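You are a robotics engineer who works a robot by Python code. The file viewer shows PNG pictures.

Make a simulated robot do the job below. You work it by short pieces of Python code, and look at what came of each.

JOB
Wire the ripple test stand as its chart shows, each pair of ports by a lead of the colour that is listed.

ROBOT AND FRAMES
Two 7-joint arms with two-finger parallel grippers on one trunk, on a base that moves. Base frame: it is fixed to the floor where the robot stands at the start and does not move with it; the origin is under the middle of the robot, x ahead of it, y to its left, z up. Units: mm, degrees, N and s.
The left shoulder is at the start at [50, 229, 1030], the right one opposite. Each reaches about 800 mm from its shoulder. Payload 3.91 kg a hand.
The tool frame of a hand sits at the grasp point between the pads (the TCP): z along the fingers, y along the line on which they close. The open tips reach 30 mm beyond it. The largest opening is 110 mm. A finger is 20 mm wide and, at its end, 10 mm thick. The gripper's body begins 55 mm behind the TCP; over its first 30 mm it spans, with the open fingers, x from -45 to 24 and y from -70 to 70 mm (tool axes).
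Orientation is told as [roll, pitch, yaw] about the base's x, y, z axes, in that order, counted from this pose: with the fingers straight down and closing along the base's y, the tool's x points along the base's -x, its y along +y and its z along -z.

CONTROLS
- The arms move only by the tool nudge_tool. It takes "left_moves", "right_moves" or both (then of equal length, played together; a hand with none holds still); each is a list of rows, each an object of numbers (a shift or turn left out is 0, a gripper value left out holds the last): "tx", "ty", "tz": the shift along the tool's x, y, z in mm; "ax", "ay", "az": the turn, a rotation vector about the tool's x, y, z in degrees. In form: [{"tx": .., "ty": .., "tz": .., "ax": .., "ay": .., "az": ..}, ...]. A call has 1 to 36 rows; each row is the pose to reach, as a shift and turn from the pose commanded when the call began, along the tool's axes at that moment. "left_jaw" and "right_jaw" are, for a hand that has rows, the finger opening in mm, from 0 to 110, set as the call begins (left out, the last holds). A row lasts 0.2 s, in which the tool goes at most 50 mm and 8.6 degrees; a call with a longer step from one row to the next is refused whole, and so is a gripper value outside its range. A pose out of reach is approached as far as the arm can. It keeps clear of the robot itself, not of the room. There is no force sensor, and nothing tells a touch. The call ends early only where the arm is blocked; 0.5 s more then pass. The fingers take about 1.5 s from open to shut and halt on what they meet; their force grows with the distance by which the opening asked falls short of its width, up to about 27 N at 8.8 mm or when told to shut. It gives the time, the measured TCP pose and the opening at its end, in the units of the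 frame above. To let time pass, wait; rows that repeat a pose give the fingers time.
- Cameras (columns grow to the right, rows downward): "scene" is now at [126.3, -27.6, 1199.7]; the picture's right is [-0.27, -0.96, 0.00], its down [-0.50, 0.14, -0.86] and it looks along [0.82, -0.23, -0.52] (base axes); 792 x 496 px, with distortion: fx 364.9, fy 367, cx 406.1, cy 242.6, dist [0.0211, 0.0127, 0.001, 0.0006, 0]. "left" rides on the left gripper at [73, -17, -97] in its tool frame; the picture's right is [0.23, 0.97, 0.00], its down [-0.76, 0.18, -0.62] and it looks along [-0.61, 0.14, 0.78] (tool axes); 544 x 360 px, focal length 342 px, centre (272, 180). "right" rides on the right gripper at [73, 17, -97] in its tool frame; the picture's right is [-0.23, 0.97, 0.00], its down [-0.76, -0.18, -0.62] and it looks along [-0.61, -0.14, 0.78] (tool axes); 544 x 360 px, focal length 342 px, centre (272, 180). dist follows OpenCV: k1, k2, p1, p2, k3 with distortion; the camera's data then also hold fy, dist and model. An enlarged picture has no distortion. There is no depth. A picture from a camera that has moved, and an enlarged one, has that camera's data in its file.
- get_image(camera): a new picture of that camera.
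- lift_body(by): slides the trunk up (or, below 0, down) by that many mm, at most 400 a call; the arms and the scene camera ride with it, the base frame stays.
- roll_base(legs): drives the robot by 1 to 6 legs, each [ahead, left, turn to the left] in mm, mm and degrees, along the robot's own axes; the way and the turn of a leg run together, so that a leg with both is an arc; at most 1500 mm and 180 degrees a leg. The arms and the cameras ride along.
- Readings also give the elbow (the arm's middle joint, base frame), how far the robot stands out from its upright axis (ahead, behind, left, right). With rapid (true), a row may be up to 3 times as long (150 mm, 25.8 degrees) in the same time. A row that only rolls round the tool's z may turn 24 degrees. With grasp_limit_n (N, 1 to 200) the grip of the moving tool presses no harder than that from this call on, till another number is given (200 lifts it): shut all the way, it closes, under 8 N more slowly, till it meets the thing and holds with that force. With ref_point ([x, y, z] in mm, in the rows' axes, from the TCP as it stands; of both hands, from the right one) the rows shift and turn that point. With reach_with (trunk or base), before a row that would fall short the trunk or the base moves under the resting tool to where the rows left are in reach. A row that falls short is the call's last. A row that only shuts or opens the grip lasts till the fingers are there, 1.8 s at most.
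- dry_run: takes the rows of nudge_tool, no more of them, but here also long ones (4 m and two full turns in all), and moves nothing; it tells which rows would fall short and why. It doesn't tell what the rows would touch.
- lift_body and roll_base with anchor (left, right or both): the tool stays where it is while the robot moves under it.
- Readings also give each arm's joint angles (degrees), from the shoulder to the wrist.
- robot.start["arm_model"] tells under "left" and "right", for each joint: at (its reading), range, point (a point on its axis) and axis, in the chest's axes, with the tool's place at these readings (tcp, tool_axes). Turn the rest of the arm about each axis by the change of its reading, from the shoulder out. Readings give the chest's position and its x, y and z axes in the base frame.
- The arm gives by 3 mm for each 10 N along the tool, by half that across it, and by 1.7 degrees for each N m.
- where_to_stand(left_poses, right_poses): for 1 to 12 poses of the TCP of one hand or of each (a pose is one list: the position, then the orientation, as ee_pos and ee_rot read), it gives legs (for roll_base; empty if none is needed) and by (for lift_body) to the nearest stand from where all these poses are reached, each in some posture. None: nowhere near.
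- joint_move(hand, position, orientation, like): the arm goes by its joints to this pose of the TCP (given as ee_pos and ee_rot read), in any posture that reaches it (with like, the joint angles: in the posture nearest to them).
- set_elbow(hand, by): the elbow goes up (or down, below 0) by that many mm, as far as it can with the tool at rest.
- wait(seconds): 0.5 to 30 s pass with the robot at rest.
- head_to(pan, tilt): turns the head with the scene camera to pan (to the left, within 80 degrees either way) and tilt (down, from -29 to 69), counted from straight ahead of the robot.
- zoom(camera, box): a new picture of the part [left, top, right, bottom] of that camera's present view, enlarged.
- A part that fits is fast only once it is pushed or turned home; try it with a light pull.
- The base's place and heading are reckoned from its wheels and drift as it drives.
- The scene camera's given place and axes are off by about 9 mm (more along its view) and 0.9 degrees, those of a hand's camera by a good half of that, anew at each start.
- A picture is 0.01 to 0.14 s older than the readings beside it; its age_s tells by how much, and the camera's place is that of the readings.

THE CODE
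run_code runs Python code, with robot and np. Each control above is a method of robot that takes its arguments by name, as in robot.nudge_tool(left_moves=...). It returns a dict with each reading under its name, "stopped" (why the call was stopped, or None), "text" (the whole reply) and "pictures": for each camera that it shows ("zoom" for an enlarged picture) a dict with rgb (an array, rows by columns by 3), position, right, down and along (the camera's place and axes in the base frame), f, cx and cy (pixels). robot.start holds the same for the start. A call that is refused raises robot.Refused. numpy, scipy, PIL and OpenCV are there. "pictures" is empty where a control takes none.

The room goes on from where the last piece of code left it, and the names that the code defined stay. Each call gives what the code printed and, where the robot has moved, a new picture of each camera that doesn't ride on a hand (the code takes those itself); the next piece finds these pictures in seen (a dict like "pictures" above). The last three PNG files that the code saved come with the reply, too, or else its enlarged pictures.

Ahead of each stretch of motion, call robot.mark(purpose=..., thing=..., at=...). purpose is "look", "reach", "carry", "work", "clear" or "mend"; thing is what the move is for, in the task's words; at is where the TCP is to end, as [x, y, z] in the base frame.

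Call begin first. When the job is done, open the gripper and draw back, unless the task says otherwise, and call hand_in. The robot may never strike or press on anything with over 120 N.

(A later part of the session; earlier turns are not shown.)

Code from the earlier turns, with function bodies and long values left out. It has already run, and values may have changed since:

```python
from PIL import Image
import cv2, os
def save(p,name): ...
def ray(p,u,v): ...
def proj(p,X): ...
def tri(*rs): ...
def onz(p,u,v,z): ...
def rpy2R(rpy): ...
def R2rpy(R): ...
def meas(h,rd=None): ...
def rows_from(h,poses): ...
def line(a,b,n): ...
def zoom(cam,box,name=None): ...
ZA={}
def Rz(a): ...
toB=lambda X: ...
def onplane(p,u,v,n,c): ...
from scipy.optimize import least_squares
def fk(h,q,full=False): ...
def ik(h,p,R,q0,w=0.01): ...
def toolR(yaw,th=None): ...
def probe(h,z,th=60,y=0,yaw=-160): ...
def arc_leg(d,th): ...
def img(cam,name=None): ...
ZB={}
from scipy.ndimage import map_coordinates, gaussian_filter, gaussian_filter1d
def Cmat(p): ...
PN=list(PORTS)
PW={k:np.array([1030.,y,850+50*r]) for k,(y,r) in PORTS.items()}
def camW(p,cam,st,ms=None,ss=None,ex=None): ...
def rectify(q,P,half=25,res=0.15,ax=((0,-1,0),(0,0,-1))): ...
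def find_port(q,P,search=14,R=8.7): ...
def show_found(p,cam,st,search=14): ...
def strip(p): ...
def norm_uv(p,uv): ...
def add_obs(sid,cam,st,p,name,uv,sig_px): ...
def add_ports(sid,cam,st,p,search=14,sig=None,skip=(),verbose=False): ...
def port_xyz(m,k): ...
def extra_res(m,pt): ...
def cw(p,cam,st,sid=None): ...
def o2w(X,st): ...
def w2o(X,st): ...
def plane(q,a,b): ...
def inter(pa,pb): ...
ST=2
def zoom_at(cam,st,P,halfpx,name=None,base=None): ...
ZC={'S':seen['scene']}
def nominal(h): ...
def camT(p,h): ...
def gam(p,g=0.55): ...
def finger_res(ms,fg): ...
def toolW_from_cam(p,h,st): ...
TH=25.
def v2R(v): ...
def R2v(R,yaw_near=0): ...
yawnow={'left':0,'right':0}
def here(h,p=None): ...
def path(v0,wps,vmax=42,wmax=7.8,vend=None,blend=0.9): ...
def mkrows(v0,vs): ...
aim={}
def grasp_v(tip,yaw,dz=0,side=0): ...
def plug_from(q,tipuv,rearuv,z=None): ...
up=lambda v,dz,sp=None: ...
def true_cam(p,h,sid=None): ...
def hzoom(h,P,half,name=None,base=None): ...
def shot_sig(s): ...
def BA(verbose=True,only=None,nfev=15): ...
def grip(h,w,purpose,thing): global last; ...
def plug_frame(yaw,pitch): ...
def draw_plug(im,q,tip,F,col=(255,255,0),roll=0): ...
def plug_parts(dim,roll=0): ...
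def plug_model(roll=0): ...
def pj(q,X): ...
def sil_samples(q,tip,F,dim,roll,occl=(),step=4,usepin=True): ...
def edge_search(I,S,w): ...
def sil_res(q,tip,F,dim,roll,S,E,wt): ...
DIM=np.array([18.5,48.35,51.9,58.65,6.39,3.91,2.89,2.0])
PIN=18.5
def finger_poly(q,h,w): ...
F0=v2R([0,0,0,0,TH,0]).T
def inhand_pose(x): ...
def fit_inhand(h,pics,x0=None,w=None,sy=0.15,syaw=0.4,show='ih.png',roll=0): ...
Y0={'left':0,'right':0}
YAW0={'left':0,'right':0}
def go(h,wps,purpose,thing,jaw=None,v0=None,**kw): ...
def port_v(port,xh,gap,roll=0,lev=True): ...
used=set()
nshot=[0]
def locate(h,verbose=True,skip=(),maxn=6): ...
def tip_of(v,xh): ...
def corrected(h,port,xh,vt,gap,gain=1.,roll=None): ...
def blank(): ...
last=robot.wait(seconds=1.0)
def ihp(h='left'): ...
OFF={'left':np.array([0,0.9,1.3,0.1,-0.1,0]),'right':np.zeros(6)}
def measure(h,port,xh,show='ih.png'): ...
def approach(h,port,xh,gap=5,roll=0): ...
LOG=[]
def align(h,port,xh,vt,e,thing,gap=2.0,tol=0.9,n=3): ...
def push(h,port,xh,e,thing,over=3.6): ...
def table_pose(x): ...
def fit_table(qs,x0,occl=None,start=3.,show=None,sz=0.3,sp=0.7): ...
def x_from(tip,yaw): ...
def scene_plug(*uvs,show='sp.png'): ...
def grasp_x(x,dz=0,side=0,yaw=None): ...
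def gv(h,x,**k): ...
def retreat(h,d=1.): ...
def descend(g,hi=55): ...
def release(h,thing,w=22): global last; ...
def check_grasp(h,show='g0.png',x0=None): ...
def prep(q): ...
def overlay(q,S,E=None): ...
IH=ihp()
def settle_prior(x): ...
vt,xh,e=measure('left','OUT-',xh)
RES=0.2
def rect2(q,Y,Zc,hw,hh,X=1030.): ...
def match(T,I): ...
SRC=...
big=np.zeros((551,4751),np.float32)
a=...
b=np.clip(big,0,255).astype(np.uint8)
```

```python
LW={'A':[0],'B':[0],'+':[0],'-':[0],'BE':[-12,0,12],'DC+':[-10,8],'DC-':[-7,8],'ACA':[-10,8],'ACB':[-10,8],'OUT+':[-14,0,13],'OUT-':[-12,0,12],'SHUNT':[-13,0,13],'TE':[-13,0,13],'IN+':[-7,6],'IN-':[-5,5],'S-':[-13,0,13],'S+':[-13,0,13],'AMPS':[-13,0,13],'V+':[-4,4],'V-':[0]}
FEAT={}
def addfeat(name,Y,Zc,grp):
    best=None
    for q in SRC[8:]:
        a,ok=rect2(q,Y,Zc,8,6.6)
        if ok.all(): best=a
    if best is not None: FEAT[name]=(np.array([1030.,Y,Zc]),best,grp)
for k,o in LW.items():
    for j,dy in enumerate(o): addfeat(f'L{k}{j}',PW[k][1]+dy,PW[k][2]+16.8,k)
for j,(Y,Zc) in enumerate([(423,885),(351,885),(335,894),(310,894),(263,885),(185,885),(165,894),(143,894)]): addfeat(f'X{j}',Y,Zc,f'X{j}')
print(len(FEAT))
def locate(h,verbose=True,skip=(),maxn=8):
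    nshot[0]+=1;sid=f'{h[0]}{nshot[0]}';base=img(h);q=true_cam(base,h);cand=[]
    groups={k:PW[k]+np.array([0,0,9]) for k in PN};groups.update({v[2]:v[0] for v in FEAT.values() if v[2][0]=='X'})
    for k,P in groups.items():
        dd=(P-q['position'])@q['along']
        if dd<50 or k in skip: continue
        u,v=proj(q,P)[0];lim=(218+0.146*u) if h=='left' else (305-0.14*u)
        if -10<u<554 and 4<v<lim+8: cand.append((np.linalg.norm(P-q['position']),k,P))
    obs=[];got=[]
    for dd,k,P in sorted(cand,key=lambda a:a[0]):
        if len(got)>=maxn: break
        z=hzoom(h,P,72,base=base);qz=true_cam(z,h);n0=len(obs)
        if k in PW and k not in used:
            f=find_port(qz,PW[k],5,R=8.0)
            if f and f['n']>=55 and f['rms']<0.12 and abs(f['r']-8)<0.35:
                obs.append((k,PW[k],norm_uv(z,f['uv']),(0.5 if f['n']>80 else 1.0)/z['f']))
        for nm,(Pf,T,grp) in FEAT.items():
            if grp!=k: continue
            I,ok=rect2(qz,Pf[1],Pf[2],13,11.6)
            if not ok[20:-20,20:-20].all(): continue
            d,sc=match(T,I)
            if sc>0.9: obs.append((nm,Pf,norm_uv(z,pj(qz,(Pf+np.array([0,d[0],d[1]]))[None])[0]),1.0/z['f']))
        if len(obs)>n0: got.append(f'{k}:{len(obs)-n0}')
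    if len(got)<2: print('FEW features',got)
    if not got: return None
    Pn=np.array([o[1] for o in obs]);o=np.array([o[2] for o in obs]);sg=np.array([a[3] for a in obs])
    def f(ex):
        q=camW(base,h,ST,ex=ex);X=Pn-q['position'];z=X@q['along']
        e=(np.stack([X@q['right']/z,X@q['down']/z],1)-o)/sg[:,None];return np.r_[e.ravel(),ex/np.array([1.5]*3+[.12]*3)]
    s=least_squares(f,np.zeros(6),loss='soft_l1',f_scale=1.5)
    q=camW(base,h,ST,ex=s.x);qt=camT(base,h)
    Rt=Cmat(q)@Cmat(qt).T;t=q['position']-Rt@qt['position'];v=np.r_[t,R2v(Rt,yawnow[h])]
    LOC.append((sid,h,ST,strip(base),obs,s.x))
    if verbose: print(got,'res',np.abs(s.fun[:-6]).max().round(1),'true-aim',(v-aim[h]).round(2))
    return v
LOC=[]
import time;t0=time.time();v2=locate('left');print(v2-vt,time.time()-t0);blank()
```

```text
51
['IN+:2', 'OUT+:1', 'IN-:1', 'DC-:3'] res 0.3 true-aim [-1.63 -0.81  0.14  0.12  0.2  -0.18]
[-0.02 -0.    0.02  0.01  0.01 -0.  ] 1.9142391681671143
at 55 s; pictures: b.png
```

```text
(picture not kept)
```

```python
def align(h,port,xh,vt,e,thing,gap=1.5,tol=1.1,n=3,mix=0.35):
    for i in range(n):
        if i>0 and np.hypot(e[1],e[2])<tol: return vt,xh,e,True
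        want=port_v(port,xh,gap,aim[h][5]);dv=vt-aim[h]
        if i==0: off=(1-mix)*OFF[h]+mix*dv;off[5]=0;t=want-off
        else: t=aim[h].copy();t[1:3]-=0.9*e[1:3];t[0]+=max(0,-e[0]-1.2)
        go(h,[np.r_[t,2.5]],'carry',thing);e0=e
        vt,xh,e=measure(h,port,xh,show=None);LOG.append((port,dv,vt-aim[h]))
    return vt,xh,e,np.hypot(e[1],e[2])<tol
def insert(h,port,xh,vt,e,th):
    vt,xh,e,ok=align(h,port,xh,vt,e,th)
    if ok:
        vt,xh,e=push(h,port,xh,e,th)
        if e[0]>17.3: used.add(port);print('HOME')
    else: blank()
    return vt,xh,e
vt,xh,e=insert('left','OUT-',xh,vt,e,'black lead into COUPLING UNIT OUT-')
```

```text
4 rows; at [981.5 -99.5 869.2   0.1  25.2  -0.2] err [-1.9  0.9 -0.3  0.2 -0.2 -0.2] w 11.2 q [105.8, 37.7, -109.6, 94.1, 80.1, -65.1, 59.5] chest z 1029.1
['IN+:2', 'OUT+:1', 'DC-:3'] res 0.3 true-aim [-1.45  0.02  0.95  0.14 -0.21 -0.17]
in hand x,y,z,yaw,pitch,roll [  9.65  -0.13 -25.3    0.04  -0.73   0.69] sd [0.36 0.11 0.3  0.12 0.3  0.68] tip(level axes) [ 45.65  -0.11 -25.76] med 0.42
tip-port [-2.33 -0.26 -0.17] axis yaw,pitch [ 0.1 -0.5]
8 rows; at [1002.6 -100.   870.6    0.    24.8   -0.1] err [-5.2  0.2  1.   0.1 -0.6 -0.1] w 11.2 q [104.2, 35.1, -108.6, 87.7, 81.8, -65.0, 55.2] chest z 1030.0
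['IN+:2', 'OUT+:2', 'DC-:2'] res 0.4 true-aim [-5.06  0.26  1.1   0.01 -0.6  -0.06]
in hand x,y,z,yaw,pitch,roll [ 11.41  -0.05 -25.24  -1.72   5.97   6.29] sd [0.32 0.08 0.24 0.19 0.5  0.99] tip(level axes) [ 47.2   -1.13 -21.49] med 0.69
tip-port [19.86 -0.92  4.05] axis yaw,pitch [-1.7  5.8]
HOME
at 58 s; pictures: scene, ih.png
```

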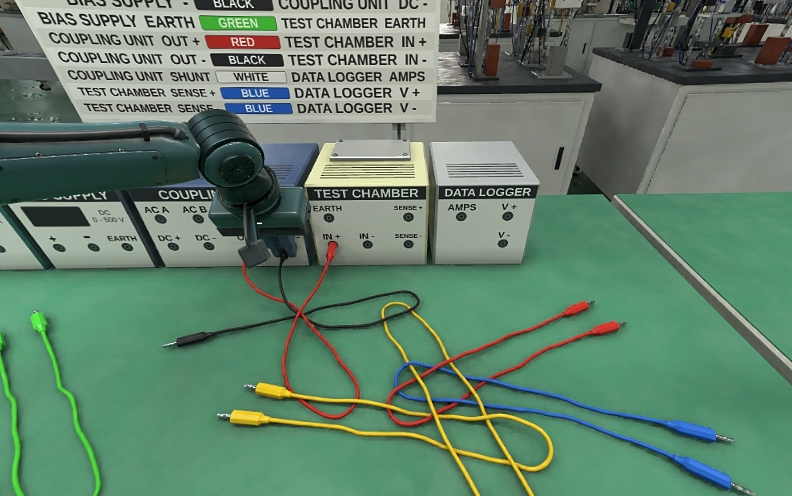

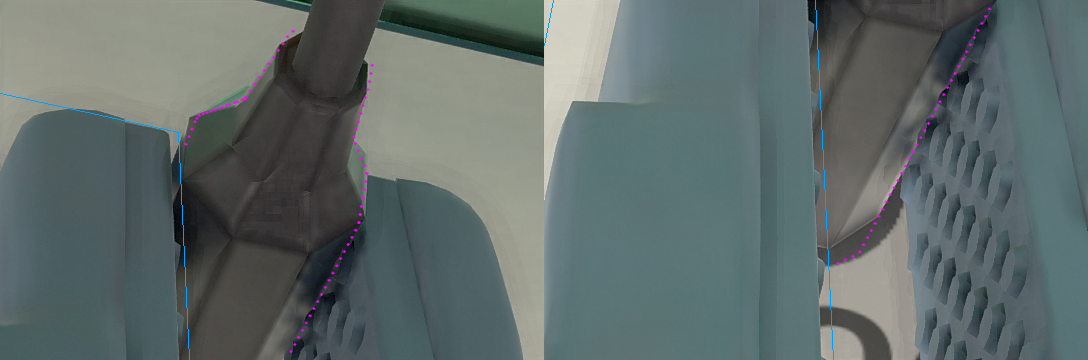

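```python
def fit_inhand(h,pics,x0=None,w=None,sy=0.15,syaw=0.4,show='ih.png',roll=0,start=2.2):
    w=w or last[h+'_width'];x=np.array([12.5,0,-25.5,0,0,roll]) if x0 is None else x0.copy();xp=x.copy()
    V=[(camT(p,h),) for p in pics];V=[(q,prep(q),finger_poly(q,h,w)) for q, in V]
    for mm in[m for m in(2.2,1.2,.6,.35,.25) if m<=start]:
        D=[]
        for q,I,oc in V:
            S=sil_samples(q,*inhand_pose(x),DIM,x[5],[oc],usepin=False);D.append((S,*edge_search(I,S,max(2.,mm*q['f']/135))))
        def f(z):
            r=[sil_res(v[0],*inhand_pose(z),DIM,z[5],*D[i])/(v[0]['f']/135*0.15) for i,v in enumerate(V)]
            return np.concatenate(r+[np.array([(z[0]-xp[0])/3,(z[1]-Y0[h])/sy,(z[2]-xp[2])/1.5,(z[3]-YAW0[h])/syaw,(z[4]-xp[4])/3,(z[5]-roll)/3])*2])
        s=least_squares(f,x,loss='soft_l1',f_scale=1. if mm<1 else 3);x=s.x
    t,F=inhand_pose(x)
    print('in hand',x.round(1),'tip',(F0.T@t).round(2),'med',np.median(np.abs(s.fun)).round(2))
    if show:
        o=[overlay(q,sil_samples(q,t,F,DIM,x[5],[oc],usepin=True)) for q,I,oc in V]
        if len(o)==2: o=[o[0][:,100:444],o[1][:,150:494]] if h=='left' else [a[:,100:444] for a in o]
        Image.fromarray(np.hstack(o)).save(show)
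    return x
def measure(h,port,xh,show='ih.png',start=1.2):
    vt=locate(h);x=fit_inhand(h,ihp(h),xh,show=show,start=start)
    tp,ax=tip_of(vt,x);print('tip-port',(tp-PW[port]).round(2),'axis yaw,pitch',(ax[1:]*57.3).round(1))
    return vt,x,tp-PW[port]
def push(h,port,xh,e,thing,over=3.2):
    t=aim[h].copy();t[1:3]-=0.7*e[1:3];t1=t.copy();t1[0]+=-e[0]+5;t[0]+=-e[0]+PIN+over
    go(h,[np.r_[t1,3],np.r_[t,4.5]],'work',thing)
    return measure(h,port,xh,start=0.35)
PL=scene_plug(((163,347),(213,334)))
release('left','black lead')
g=gv('left',PL[0]);print(g)
go('left',[retreat('left'),np.r_[925,-70,915,50,TH,0]]+descend(g,50),'reach','black lead, second plug',jaw=26)
x0=check_grasp('left')
```

```text
plug tip [866.5  24.8 806. ] yaw,pitch,roll [109.2  -0.    1.3] z 806.0 med 0.02
jaw 21.7 None
[882.48 -21.48 830.4  109.24  25.     0.  ]
20 rows; at [881.4 -20.1 830.3 109.1  25.    0.1] err [-1.   1.3 -0.1 -0.1  0.   0.1] w 26.0 q [105.9, 35.7, -116.9, 92.3, 94.4, -96.0, 160.9] chest z 1027.4
in hand [ 13.1  -1.3 -27.6   0.1   1.8   8. ] tip [ 49.06  -1.17 -26.45] med 0.63
at 63 s; pictures: scene, sp.png, g0.png
```

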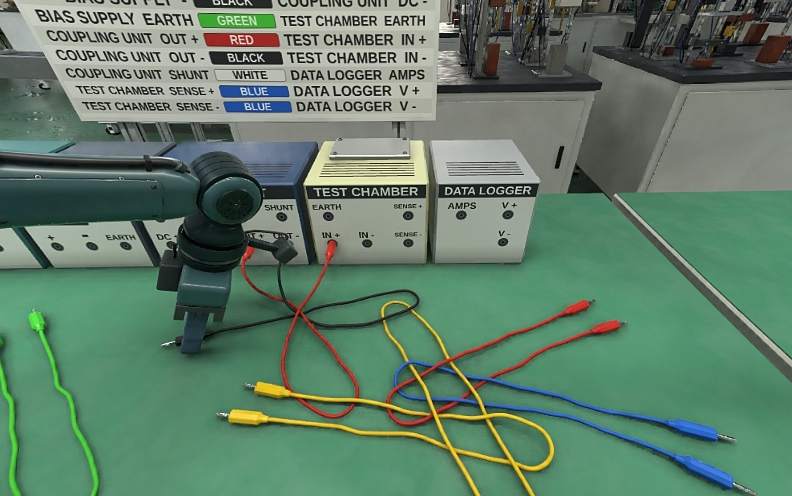

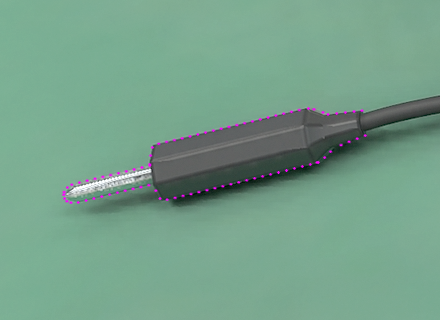

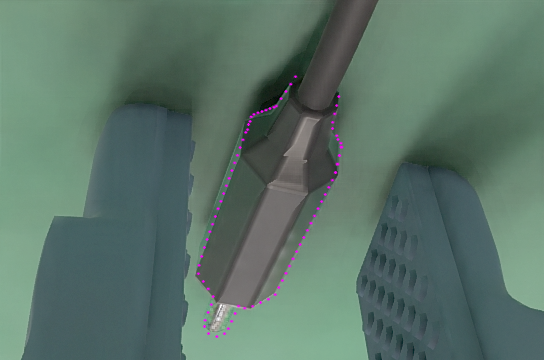

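```python
XH0=np.array([11.5,0,-25.6,0,0,0.])
def take(h,thing,x0=None,show=None):
    grip(h,0,'reach',thing)
    x=fit_inhand(h,ihp(h),XH0 if x0 is None else x0,show=show)
    if not 10<last[h+'_width']<12.6: print('ODD WIDTH')
    return x
def nominal_x(x):
    y=x.copy();t=F0.T@inhand_pose(x)[0];y[1]=0;y[3]=0
    if abs(x[4])<2.5: y[4]=-0.3;y[2]=np.clip(x[2],-26.2,-25.4)
    return y
xh=take('left','black lead, second plug');xh=nominal_x(xh)
a=aim['left']
if 10<last['left_width']<12.6:
    go('left',[np.r_[a[0],a[1]-4,a[2]+32,a[3]-8,TH,0,25],np.r_[880,-120,900,50,TH,0],np.r_[915,-222,886,5,TH,0]]+approach('left','IN-',xh,gap=6),'carry','black lead to TEST CHAMBER IN-')
    vt,xh,e=measure('left','IN-',xh)
```

```text
jaw 10.8 None
in hand [  9.6  -0.3 -24.9  -0.   -0.9   1.2] tip [ 45.59  -0.36 -25.49] med 0.31
20 rows; at [ 978.5 -224.8  869.6    0.1   25.5   -0.1] err [-0.3  1.1  0.5  0.1  0.1 -0.1] w 10.8 q [103.1, 18.9, -106.6, 86.8, 78.9, -68.8, 71.2] chest z 1032.4
['S-:4', 'OUT-:3'] res 0.3 true-aim [ 0.22  0.53  0.07  0.17  0.11 -0.11]
in hand [ 10.9  -0.1 -25.8   0.1  -0.2   0.6] tip [ 46.93  -0.02 -25.87] med 0.48
tip-port [-3.85 -0.3  -1.33] axis yaw,pitch [0.2 0.3]
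at 68 s; pictures: scene, ih.png
```

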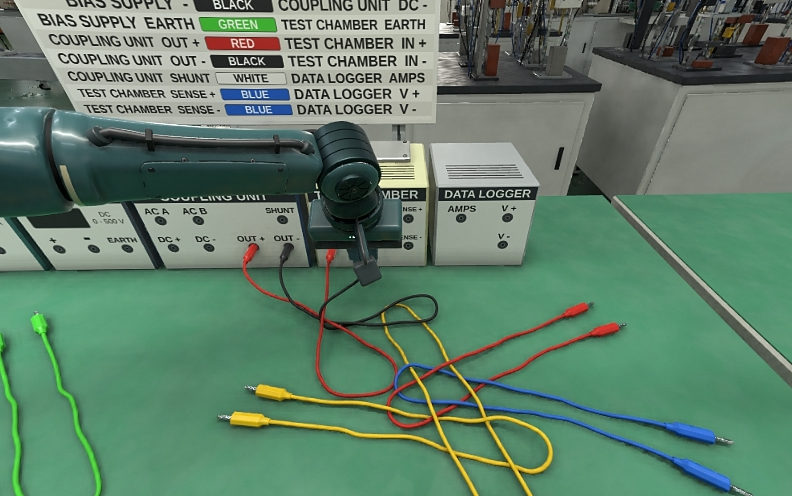

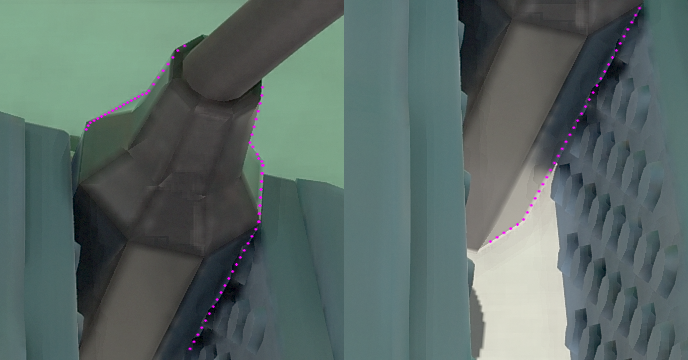

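```python
vt,xh,e=insert('left','IN-',xh,vt,e,'black lead into TEST CHAMBER IN-')
Zg=zoom('scene',[0,280,160,380],'zs.png')
```

```text
3 rows; at [ 980.7 -225.2  871.4    0.1   25.3   -0.2] err [-1.   0.6  1.5  0.2  0.1 -0.2] w 10.8 q [103.2, 18.8, -106.4, 86.2, 79.2, -68.9, 70.6] chest z 1032.4
['S-:4', 'OUT-:3'] res 0.4 true-aim [-0.78  0.48  1.11  0.23  0.15 -0.13]
in hand [ 10.9  -0.  -25.8   0.1  -0.2   1.1] tip [ 46.87   0.01 -25.92] med 0.45
tip-port [-2.02 -0.17  0.33] axis yaw,pitch [0.2 0.1]
8 rows; at [1001.2 -225.7  870.5    0.2   24.6   -0. ] err [-4.3 -0.1  0.9  0.2 -0.6 -0. ] w 10.8 q [101.7, 16.7, -105.5, 79.3, 80.9, -68.9, 65.5] chest z 1032.2
['S-:4', 'IN+:1', 'OUT-:2'] res 0.5 true-aim [-3.56  0.5   1.29  0.23 -0.55 -0.02]
in hand [ 11.3   0.  -26.    0.1   0.6  -0.1] tip [ 47.26   0.1  -25.59] med 0.51
tip-port [19.01  0.11  0.04] axis yaw,pitch [0.3 0.3]
HOME
at 71 s; pictures: scene, ih.png, zs.png
```

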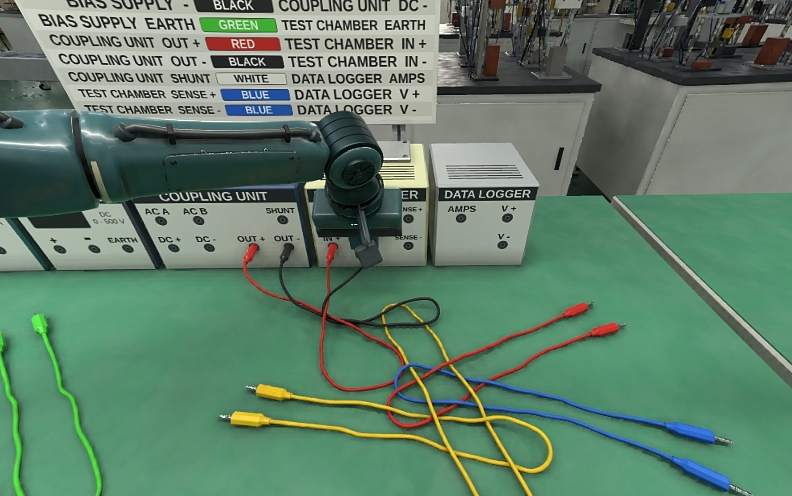

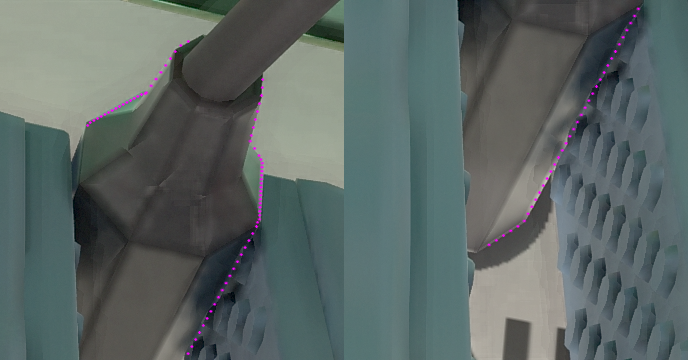

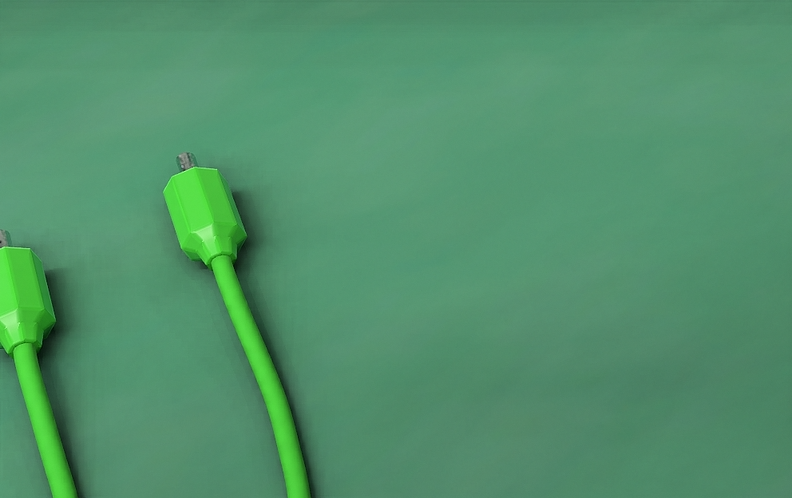

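```python
qA=cw(ZA['t2'],'scene',0,'A');qg=cw(Zg,'scene',2);qB=cw(ZB['t3'],'scene',1,'B')
PG=[];o=[]
for a,b,qs in[((225,110),(274,138),[qg,qB]),((174,129),(221,160),[qB,qA]),((107,187),(174,214),[qB,qA]),((53,218),(121,249),[qB,qA])]:
    t,y=plug_from(qA,a,b,806);x,ims=fit_table(qs,x_from(t,y),sz=0.05,sp=0.1,start=2);PG.append(x)
    u,v=pj(qs[0],x[None,:3])[0];u=int(np.clip(u,110,680));v=int(np.clip(v,110,380));o.append(ims[0][v-110:v+110,u-110:u+110])
Image.fromarray(np.hstack(o)).save('sp.png')
g=gv('left',PG[0]);print(g)
go('left',[retreat('left'),np.r_[935,-150,925,8,TH,0]]+descend(g,70),'reach','green lead',jaw=26,dry=True)
```

```text
tip [934.8 231.2 806. ] yaw 46.9 len 58.8
plug tip [935.9 231.  806.5] yaw,pitch,roll [46.2  0.  -1.6] z 806.5 med 0.52
tip [907.4 259.5 806. ] yaw 45.6 len 59.6
plug tip [907.8 259.4 806. ] yaw,pitch,roll [46.3  0.   0.2] z 806.0 med 0.48
tip [832.5 280.5 806. ] yaw 58.9 len 59.5
plug tip [831.1 279.3 806. ] yaw,pitch,roll [58.2 -0.   1.5] z 806.0 med 0.42
tip [797.4 301.3 806. ] yaw 58.0 len 60.8
plug tip [797.6 300.4 805.9] yaw,pitch,roll [57.8  0.  -3. ] z 805.9 med 0.79
[902.34 195.49 830.4   46.17  25.     0.  ]
18 rows: every row is in reach
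at 71 s; pictures: scene, sp.png
```

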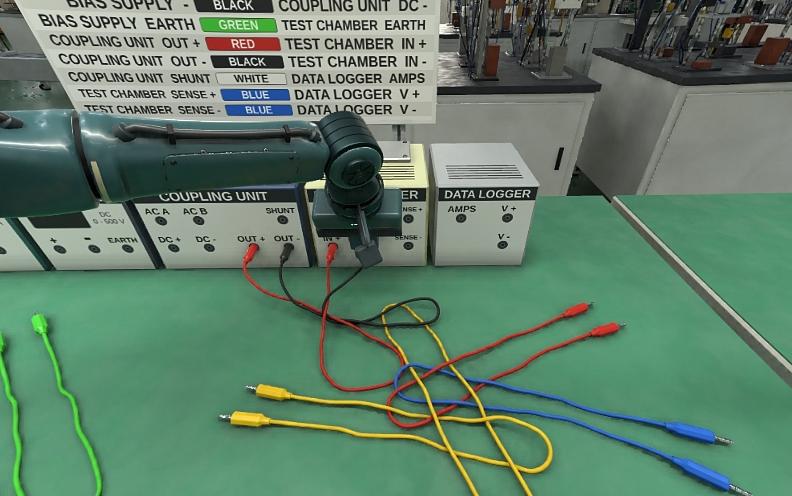

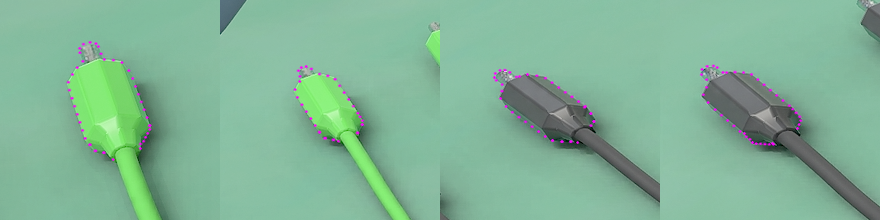

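```python
release('left','black lead')
go('left',[retreat('left'),np.r_[935,-150,920,8,TH,0]]+descend(g,55),'reach','green lead',jaw=26)
x0=check_grasp('left')
```

```text
jaw 21.8 None
17 rows; at [901.5 195.5 831.9  46.1  24.8  -0.2] err [-0.8 -0.   1.5 -0.1 -0.2 -0.2] w 25.8 q [108.9, 71.5, -118.1, 97.0, 70.2, -71.4, 75.3] chest z 1030.4
in hand [ 11.3  -0.8 -24.    0.5  -1.1   0.1] tip [ 47.25  -0.44 -24.73] med 0.19
at 75 s; pictures: scene, g0.png
```

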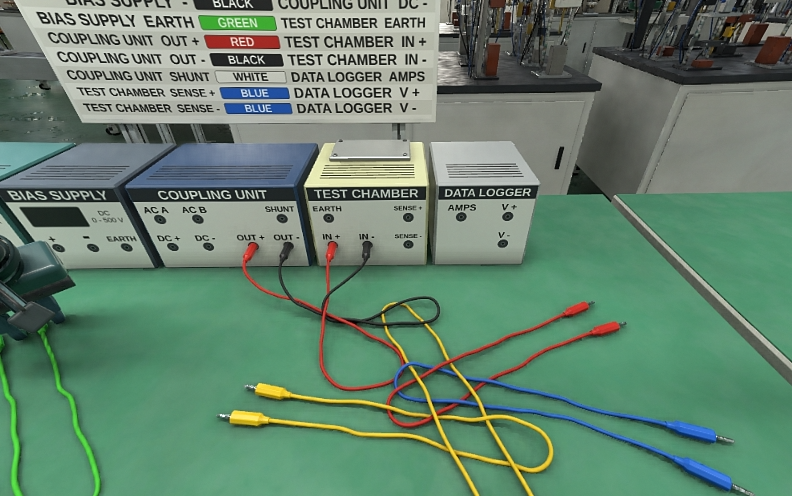

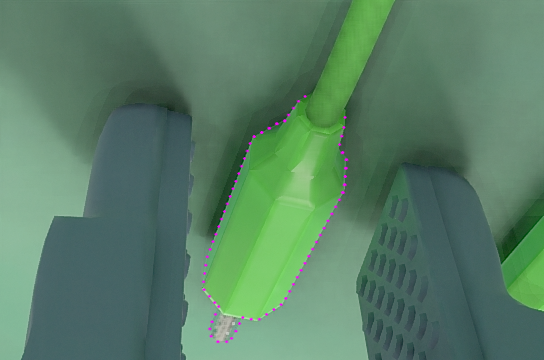

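```python
def okw(h): return 10<last[h+'_width']<12.6
xh=nominal_x(take('left','green lead'));a=aim['left']
if okw('left'):
    go('left',[np.r_[a[0],a[1]-6,a[2]+35,a[3]-5,TH,0,28],np.r_[905,40,918,12,TH,0],np.r_[925,-160,922,0,TH,0]]+approach('left','TE',xh,gap=6.5),'carry','green lead to TEST CHAMBER EARTH')
    vt,xh,e=measure('left','TE',xh);H=img('left','h.png')
```

```text
jaw 10.8 None
in hand [ 14.    0.1 -25.9   0.1   1.1   1.3] tip [ 50.02   0.11 -25.24] med 0.32
15 rows; at [ 973.7 -171.4  920.3    0.    25.2    0. ] err [-0.2 -0.5  0.7  0.  -0.2  0. ] w 10.7 q [109.6, 28.0, -105.5, 91.7, 84.3, -71.8, 64.7] chest z 1029.9
['S+:2', 'SHUNT:3', 'IN-:2', 'S-:3', 'OUT-:3', 'OUT+:3'] res 0.5 true-aim [ 0.07 -0.38  1.21  0.11 -0.09 -0.01]
in hand [ 13.8   0.  -25.9  -0.   -0.1   1.8] tip [ 49.81  -0.   -25.92] med 0.42
tip-port [-6.15 -1.19  0.08] axis yaw,pitch [0.1 0.2]
at 79 s; pictures: scene, ih.png, h.png
```

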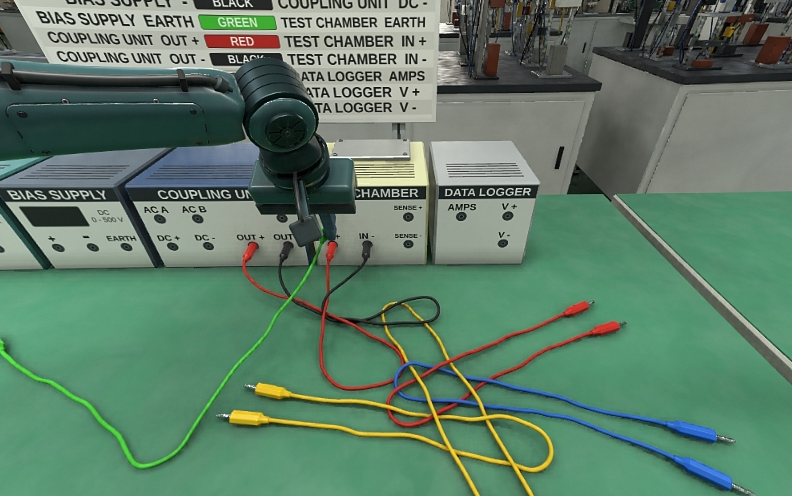

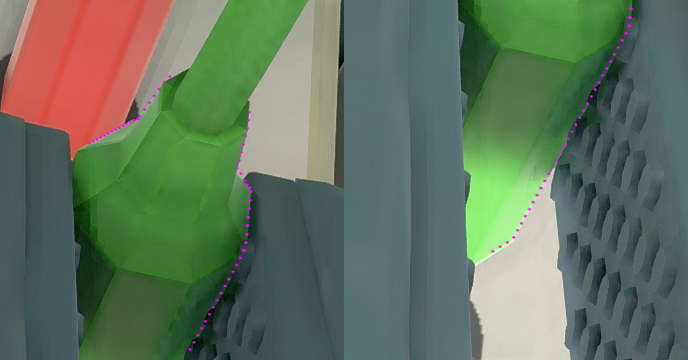

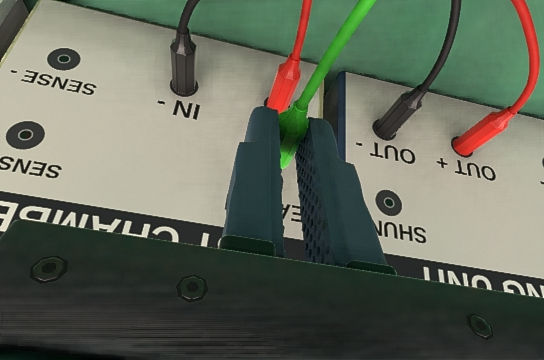

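```python
vt,xh,e=insert('left','TE',xh,vt,e,'green lead into TEST CHAMBER EARTH')
Zg=zoom('scene',[0,300,132,383],'zs.png')
qg=cw(Zg,'scene',2);print(pj(qg,np.array([table_pose(PG[1])[0],table_pose(PG[1])[0]-58.6*table_pose(PG[1])[1][:,0]])))
```

```text
4 rows; at [ 978.2 -170.3  920.     0.2   25.3   -0.1] err [-0.7  0.1  0.4  0.3  0.1 -0.1] w 10.7 q [109.3, 27.8, -105.5, 90.6, 84.3, -71.6, 63.9] chest z 1029.9
['SHUNT:3', 'S+:2', 'IN-:2', 'OUT-:3', 'S-:3', 'OUT+:3'] res 0.5 true-aim [-0.35  0.59  0.92  0.23  0.18 -0.02]
in hand [ 13.9   0.  -25.8  -0.    0.6   1.2] tip [ 49.87   0.   -25.45] med 0.39
tip-port [-1.37  0.3   0.36] axis yaw,pitch [0.2 0.9]
8 rows; at [ 996.4 -169.6  921.4    0.3   24.7   -0. ] err [-5.6  1.   2.1  0.3 -0.5 -0. ] w 10.7 q [108.3, 25.5, -105.7, 84.6, 85.8, -71.0, 60.1] chest z 1030.9
['SHUNT:4', 'IN-:2', 'OUT-:3', 'S-:3', 'OUT+:3'] res 0.5 true-aim [-4.52  0.64  1.42  0.26 -0.47  0.03]
in hand [ 14.7   0.2 -26.4  -0.2   1.4   3. ] tip [ 50.68   0.11 -25.54] med 0.43
tip-port [18.06  0.3  -0.05] axis yaw,pitch [0.  1.1]
HOME
[[ -6.34 158.15]
 [ 26.08 300.71]]
at 82 s; pictures: scene, ih.png, zs.png
```

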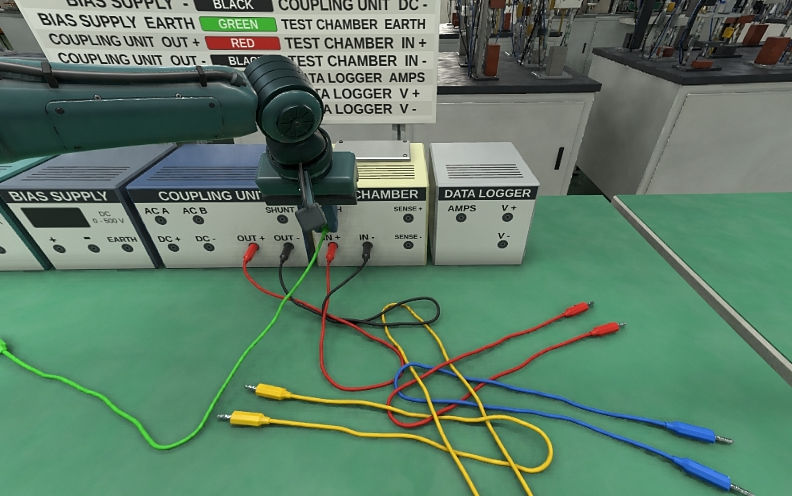

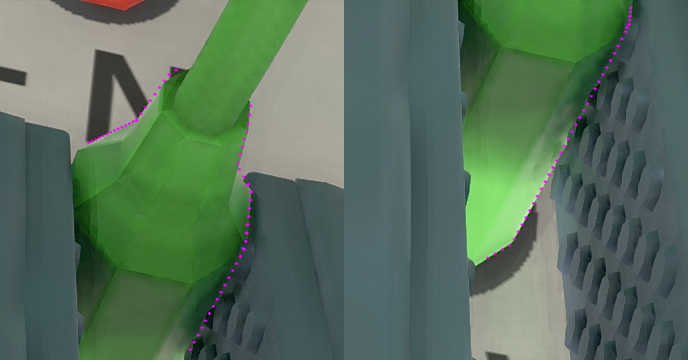

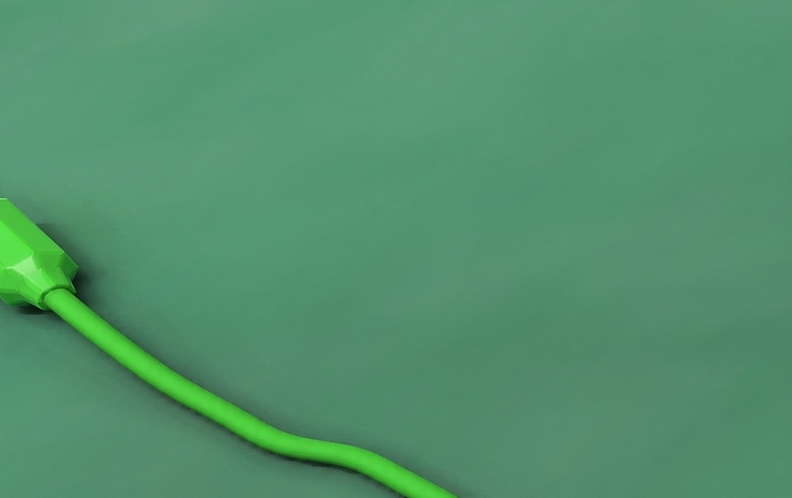

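```python
t=aim['left'].copy();t[0]+=2
go('left',[np.r_[t,2]],'work','green lead into TEST CHAMBER EARTH')
vt,x2,e=measure('left','TE',xh,start=0.35)
```

```text
3 rows; at [ 998.7 -169.5  919.8    0.2   24.7   -0. ] err [-5.4  1.2  0.4  0.3 -0.5 -0. ] w 10.7 q [108.2, 25.3, -105.6, 84.0, 86.0, -71.1, 59.7] chest z 1030.9
['SHUNT:4', 'IN-:2', 'OUT-:3', 'S-:2', 'OUT+:3'] res 0.5 true-aim [-5.1   0.64  1.46  0.23 -0.5   0.07]
in hand [ 15.2   0.4 -26.8  -0.2   1.3   1.9] tip [ 51.24   0.28 -26.  ] med 0.45
tip-port [20.01  0.45 -0.5 ] axis yaw,pitch [0. 1.]
at 83 s; pictures: scene, ih.png
```

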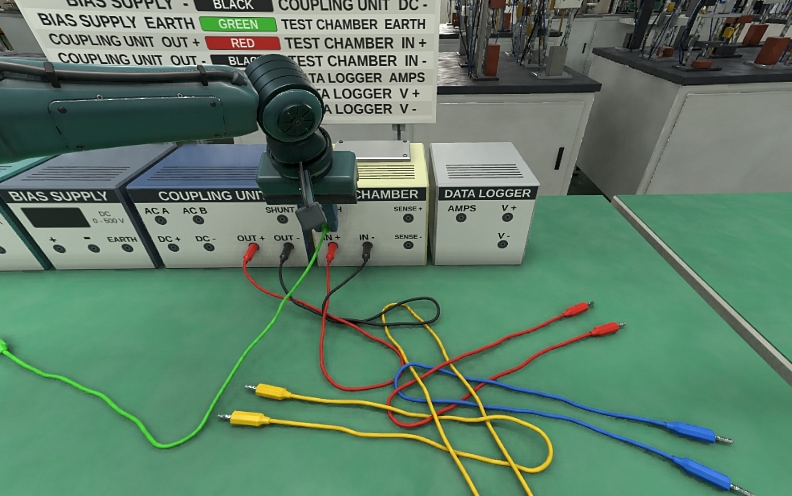

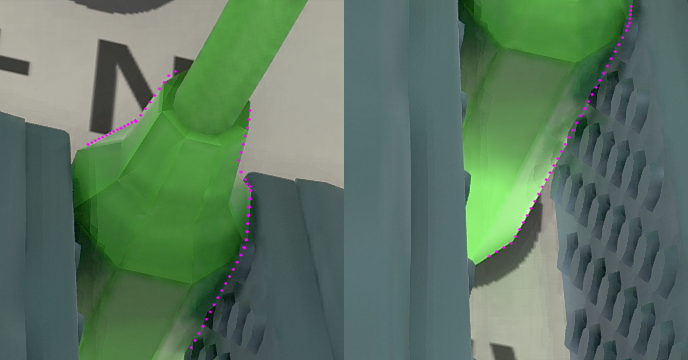

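```python
def push(h,port,xh,e,thing,over=5.6):
    t=aim[h].copy();t[1:3]-=0.7*e[1:3];t1=t.copy();t1[0]+=-e[0]+5;t[0]+=-e[0]+PIN+over
    go(h,[np.r_[t1,3],np.r_[t,4.5]],'work',thing)
    vt,x,e=measure(h,port,xh,start=0.35);e2=tip_of(vt,xh)[0]-PW[port];print('depth by hand travel',e2[0].round(2))
    return vt,x,np.r_[min(e[0],e2[0]),e[1:]]
def insert(h,port,xh,vt,e,th):
    vt,xh,e,ok=align(h,port,xh,vt,e,th)
    if ok:
        vt,xh,e=push(h,port,xh,e,th)
        if e[0]>17.9: used.add(port);print('HOME')
    else: blank()
    return vt,xh,e
def scene_fix(z):
    q=cw(z,'scene',ST);d=[]
    for nm,(Pf,T,grp) in FEAT.items():
        u,v=pj(q,Pf[None])[0]
        if not(0<u<792 and 0<v<496): continue
        I,ok=rect2(q,Pf[1],Pf[2],13,11.6)
        if ok[15:-15,15:-15].all():
            dd,sc=match(T,I)
            if sc>0.92: d.append(dd)
    if d: m=np.median(d,0);q['position']=q['position']-np.array([0,m[0],m[1]])
    return q
def depth_check(ports,show='dc.png'):
    base=img('scene');o=[];out={}
    for k in ports:
        z=zoom_at('scene',ST,PW[k]+np.array([-10,0,8]),66,base=base);q=scene_fix(z);I=prep(q);x=np.zeros(3)
        def pose(x):
            F=plug_frame(x[1],x[2]);return PW[k]+np.array([x[0],0,0])+F[:,0]*PIN,F
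        for w in(5,3,2,2):
            S=sil_samples(q,*pose(x),DIM,0,usepin=False,step=2);E,wt=edge_search(I,S,w)
            s=least_squares(lambda z_:np.r_[sil_res(q,*pose(z_),DIM,0,S,E,wt),z_[1:]*np.array([1.5,12])],x,loss='soft_l1',f_scale=.7);x=s.x
        out[k]=x[0].round(1);im=overlay(q,sil_samples(q,*pose(x*[0,1,1]),DIM,0,usepin=False,step=3))
        u,v=pj(q,(PW[k]-[18,0,0])[None])[0];u=int(np.clip(u,90,700));v=int(np.clip(v,90,400));o.append(im[v-90:v+90,u-90:u+90])
    while len(o)>5 and len(o)%5: o.append(o[0]*0)
    Image.fromarray(np.vstack([np.hstack(o[i:i+5]) for i in range(0,len(o),5)])).save(show);print('offset from flush',out)
depth_check(['OUT+','OUT-','IN+','IN-'])
qg=cw(Zg,'scene',2);r_=onz(qg,57,298,806)
best=None
for y in(52,58,64,70):
    x,ims=fit_table([qg],x_from(r_+58.6*plug_frame(y,0)[:,0],y),sz=0.05,sp=0.1,start=2)
Image.fromarray(ims[0][150:400,:300]).save('sp.png');PG[1]=x
```

```text
offset from flush {'OUT+': np.float64(0.2), 'OUT-': np.float64(0.1), 'IN+': np.float64(0.1), 'IN-': np.float64(2.8)}
plug tip [902.3 259.1 806. ] yaw,pitch,roll [53.7 -0.   1.1] z 806.0 med 0.55
plug tip [897.8 261.1 806. ] yaw,pitch,roll [59.3 -0.   0.1] z 806.0 med 0.07
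plug tip [897.4 261.3 806. ] yaw,pitch,roll [59.8 -0.   0.7] z 806.0 med 0.29
plug tip [886.  266.2 806. ] yaw,pitch,roll [72.2  0.   5.4] z 806.0 med 0.8
at 83 s; pictures: dc.png, sp.png
```

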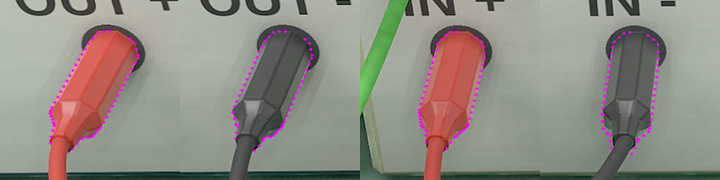

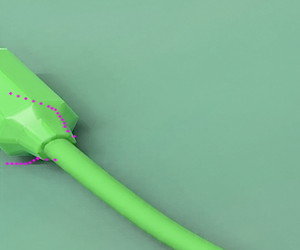

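```python
release('left','green lead')
PG[1]=x_from([897.6,261.2],59.5);g=gv('left',PG[1]);a=aim['left']
go('left',[retreat('left'),np.r_[935,-100,950,10,TH,0]]+descend(g,60),'reach','green lead, second plug',jaw=30)
x0=check_grasp('left')
```

```text
jaw 21.6 None
17 rows; at [871.1 220.7 829.6  59.3  25.1  -0. ] err [-1.9  1.8 -0.8 -0.2  0.1 -0. ] w 29.8 q [112.1, 74.9, -121.4, 99.1, 68.5, -76.5, 86.4] chest z 1030.4
in hand [ 11.2  -2.4 -24.3   0.7  -1.1  -0.6] tip [ 47.21  -1.98 -24.92] med 0.25
at 87 s; pictures: scene, g0.png
```

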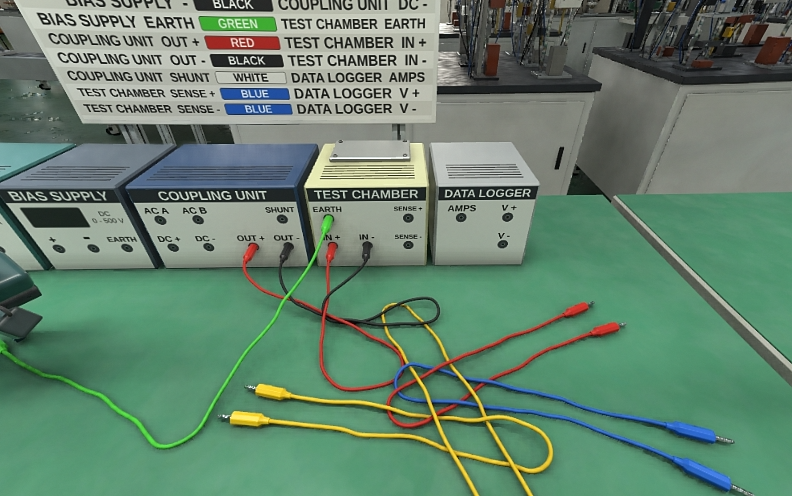

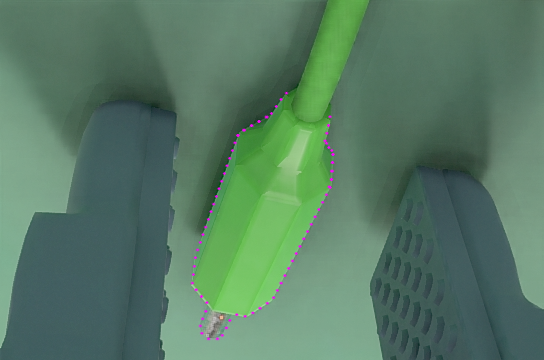

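```python
xh=nominal_x(take('left','green lead, second plug'));a=aim['left']
if okw('left'):
    go('left',[np.r_[a[0]+6,a[1]-4,a[2]+26,a[3]-8,TH,0,25],np.r_[925,156,871,5,TH,0]]+approach('left','BE',xh,gap=6.5),'carry','green lead to BIAS SUPPLY EARTH')
    vt,xh,e=measure('left','BE',xh)
```

```text
jaw 11.1 None
in hand [ 13.   -0.  -25.8   0.3   0.6   0.8] tip [ 48.95   0.15 -25.39] med 0.31
13 rows; at [971.7 149.2 869.7  -0.   25.2  -0. ] err [-3.3  0.3  0.3 -0.  -0.2 -0. ] w 11.1 q [110.6, 64.1, -116.5, 84.4, 91.3, -59.2, 19.8] chest z 1027.7
['DC+:3', 'DC-:1', '+:2'] res 0.5 true-aim [-2.45  0.54 -0.21 -0.02 -0.2  -0.06]
in hand [ 13.1   0.1 -26.    0.4  -0.3   0.3] tip [ 49.13   0.34 -26.15] med 0.32
tip-port [-8.32 -0.06 -1.81] axis yaw,pitch [ 0.4 -0.1]
at 91 s; pictures: scene, ih.png
```

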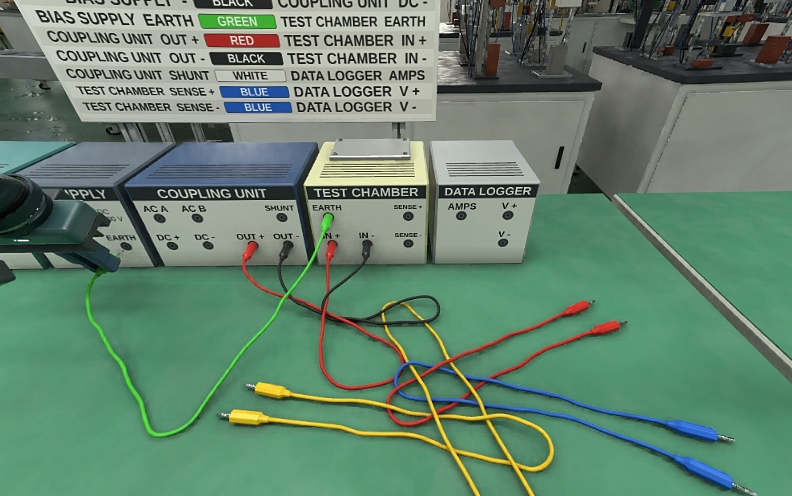

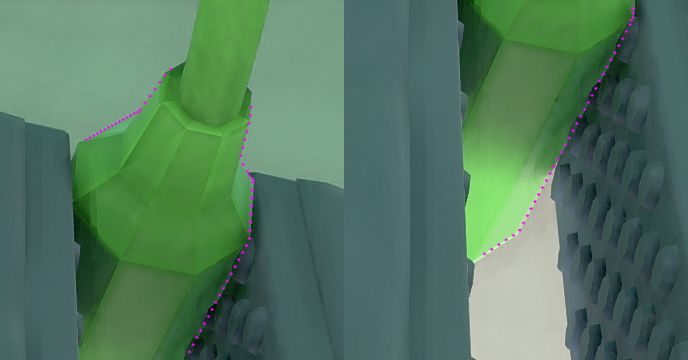

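```python
vt,xh,e=insert('left','BE',xh,vt,e,'green lead into BIAS SUPPLY EARTH')
def hand_plug(h,x0,show='hp.png',sz=1.0,sp=1.0,start=3):
    base=img(h);z=hzoom(h,x0[:3],75,base=base);q=true_cam(z,h)
    v=here(h,base);R=v2R(v);w=last[h+'_width'];oc=[]
    for s in(-1,1):
        B=np.array([[x,s*y,zz] for x in(-10,10) for y in(w/2,w/2+16) for zz in(-25,30)],float)
        oc.append(cv2.convexHull(pj(q,v[:3]+B@R.T).astype(np.float32))[:,0])
    x,ims=fit_table([q],x0,occl=[oc],sz=sz,sp=sp,start=start)
    Image.fromarray(np.hstack([base['rgb'],ims[0]])).save(show);return x
if 'BE' in used:
    release('left','green lead');g=gv('left',PG[2])
    go('left',[retreat('left'),np.r_[915,185,905,20,TH,0],up(g,50),up(g,28,20)],'reach','black lead',jaw=26)
    x=hand_plug('left',PG[2])
```

```text
4 rows; at [978.5 149.4 869.5   0.1  25.1  -0.1] err [-2.   0.6 -0.7  0.1 -0.3 -0.1] w 11.1 q [110.1, 62.8, -116.0, 82.7, 92.0, -59.3, 19.2] chest z 1027.7
['DC+:3', 'DC-:1', '+:2'] res 0.4 true-aim [-1.28  0.2   0.38  0.04 -0.26 -0.06]
in hand [ 13.2   0.1 -25.9   0.2   0.4   1.5] tip [ 49.2    0.18 -25.68] med 0.36
tip-port [-1.58 -0.73 -0.02] axis yaw,pitch [0.2 0.6]
9 rows; at [999.9 150.7 870.6   0.1  24.7  -0.1] err [-6.2  1.4  0.4  0.1 -0.8 -0.1] w 11.0 q [107.6, 58.5, -114.6, 75.6, 94.6, -59.5, 16.0] chest z 1027.6
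['DC+:3', '-:1', 'X4:1', '+:2'] res 0.4 true-aim [-6.29  0.8   0.78  0.1  -0.75 -0.05]
in hand [ 13.2   0.  -25.9   0.1   0.3   0.1] tip [ 49.17   0.1  -25.74] med 0.31
tip-port [18.83  0.36 -0.09] axis yaw,pitch [0.2 0. ]
depth by hand travel 18.86
HOME
jaw 22.0 None
12 rows; at [805.2 237.6 859.7  58.   25.1  -0.1] err [-0.4  0.   1.3 -0.2  0.1 -0.1] w 26.0 q [116.5, 90.2, -115.8, 111.5, 65.5, -85.7, 79.4] chest z 1028.4
plug tip [832.2 279.4 805.1] yaw,pitch,roll [58.2 -0.9  0.5] z 805.7 med 0.24
at 98 s; pictures: scene, ih.png, hp.png
```

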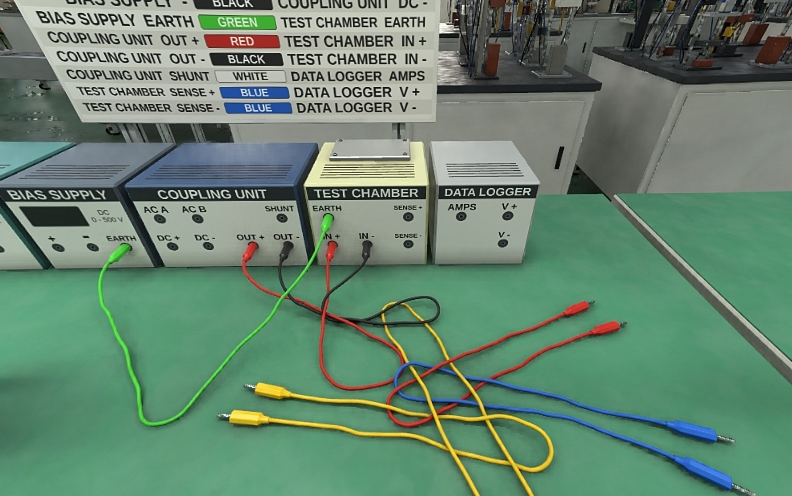

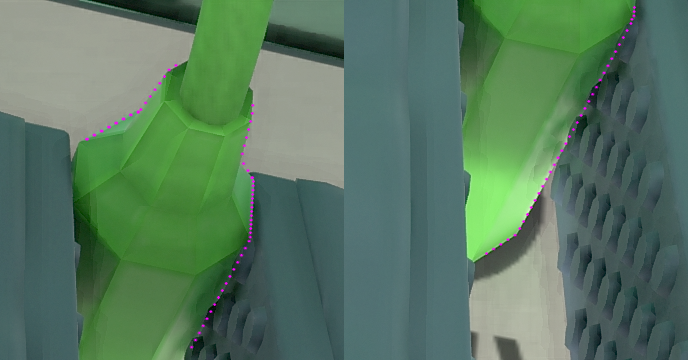

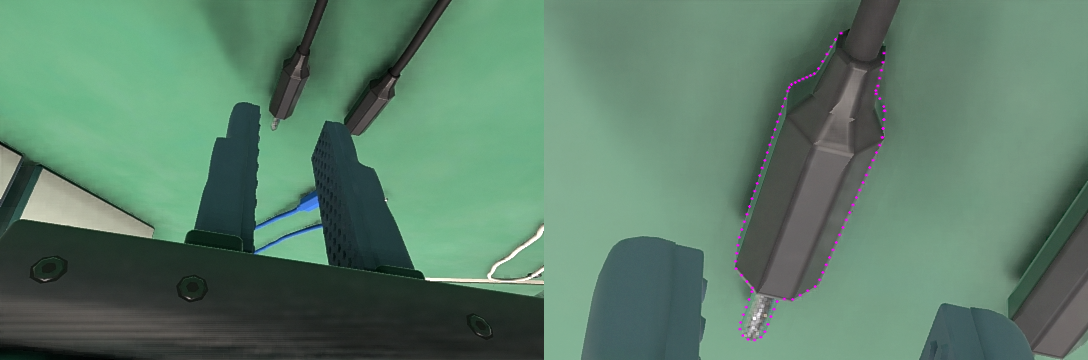

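```python
def down_to(h,x,thing,jaw=None,**k):
    g=gv(h,x,**k);g[3]+=360*round((aim[h][3]-g[3])/360)
    go(h,[up(g,10,20),np.r_[g,9]],'reach',thing,jaw=jaw)
x[4]=0;down_to('left',x,'black lead')
xh=nominal_x(take('left','black lead'));a=aim['left']
if okw('left'):
    go('left',[np.r_[a[0]+6,a[1]-8,a[2]+34,a[3]-6,TH,0,28],np.r_[870,120,892,22,TH,0],np.r_[922,28,878,0,TH,0]]+approach('left','DC-',xh,gap=6.5),'carry','black lead to COUPLING UNIT DC-')
    vt,xh,e=measure('left','DC-',xh)
```

```text
4 rows; at [805.6 238.1 830.4  58.   25.2   0. ] err [-1.   0.4 -0.  -0.2  0.2  0. ] w 26.0 q [112.9, 89.7, -117.8, 110.9, 63.4, -81.0, 81.5] chest z 1028.4
jaw 10.8 None
in hand [ 12.9  -0.  -25.8  -0.1  -0.6   1.4] tip [ 48.91  -0.07 -26.17] med 0.52
14 rows; at [973.   24.7 870.5  -0.1  25.3   0. ] err [-2.   0.6  1.  -0.1 -0.1  0. ] w 10.8 q [110.5, 53.8, -115.9, 95.5, 83.9, -60.4, 43.1] chest z 1030.5
['OUT+:3', 'BE:3'] res 0.2 true-aim [-1.99 -0.98  1.73 -0.14 -0.05  0.03]
in hand [ 13.    0.  -25.9  -0.2  -0.5   1.2] tip [ 49.03  -0.11 -26.24] med 0.43
tip-port [-7.85 -2.09  0.22] axis yaw,pitch [-0.3 -0.2]
at 103 s; pictures: scene, ih.png
```

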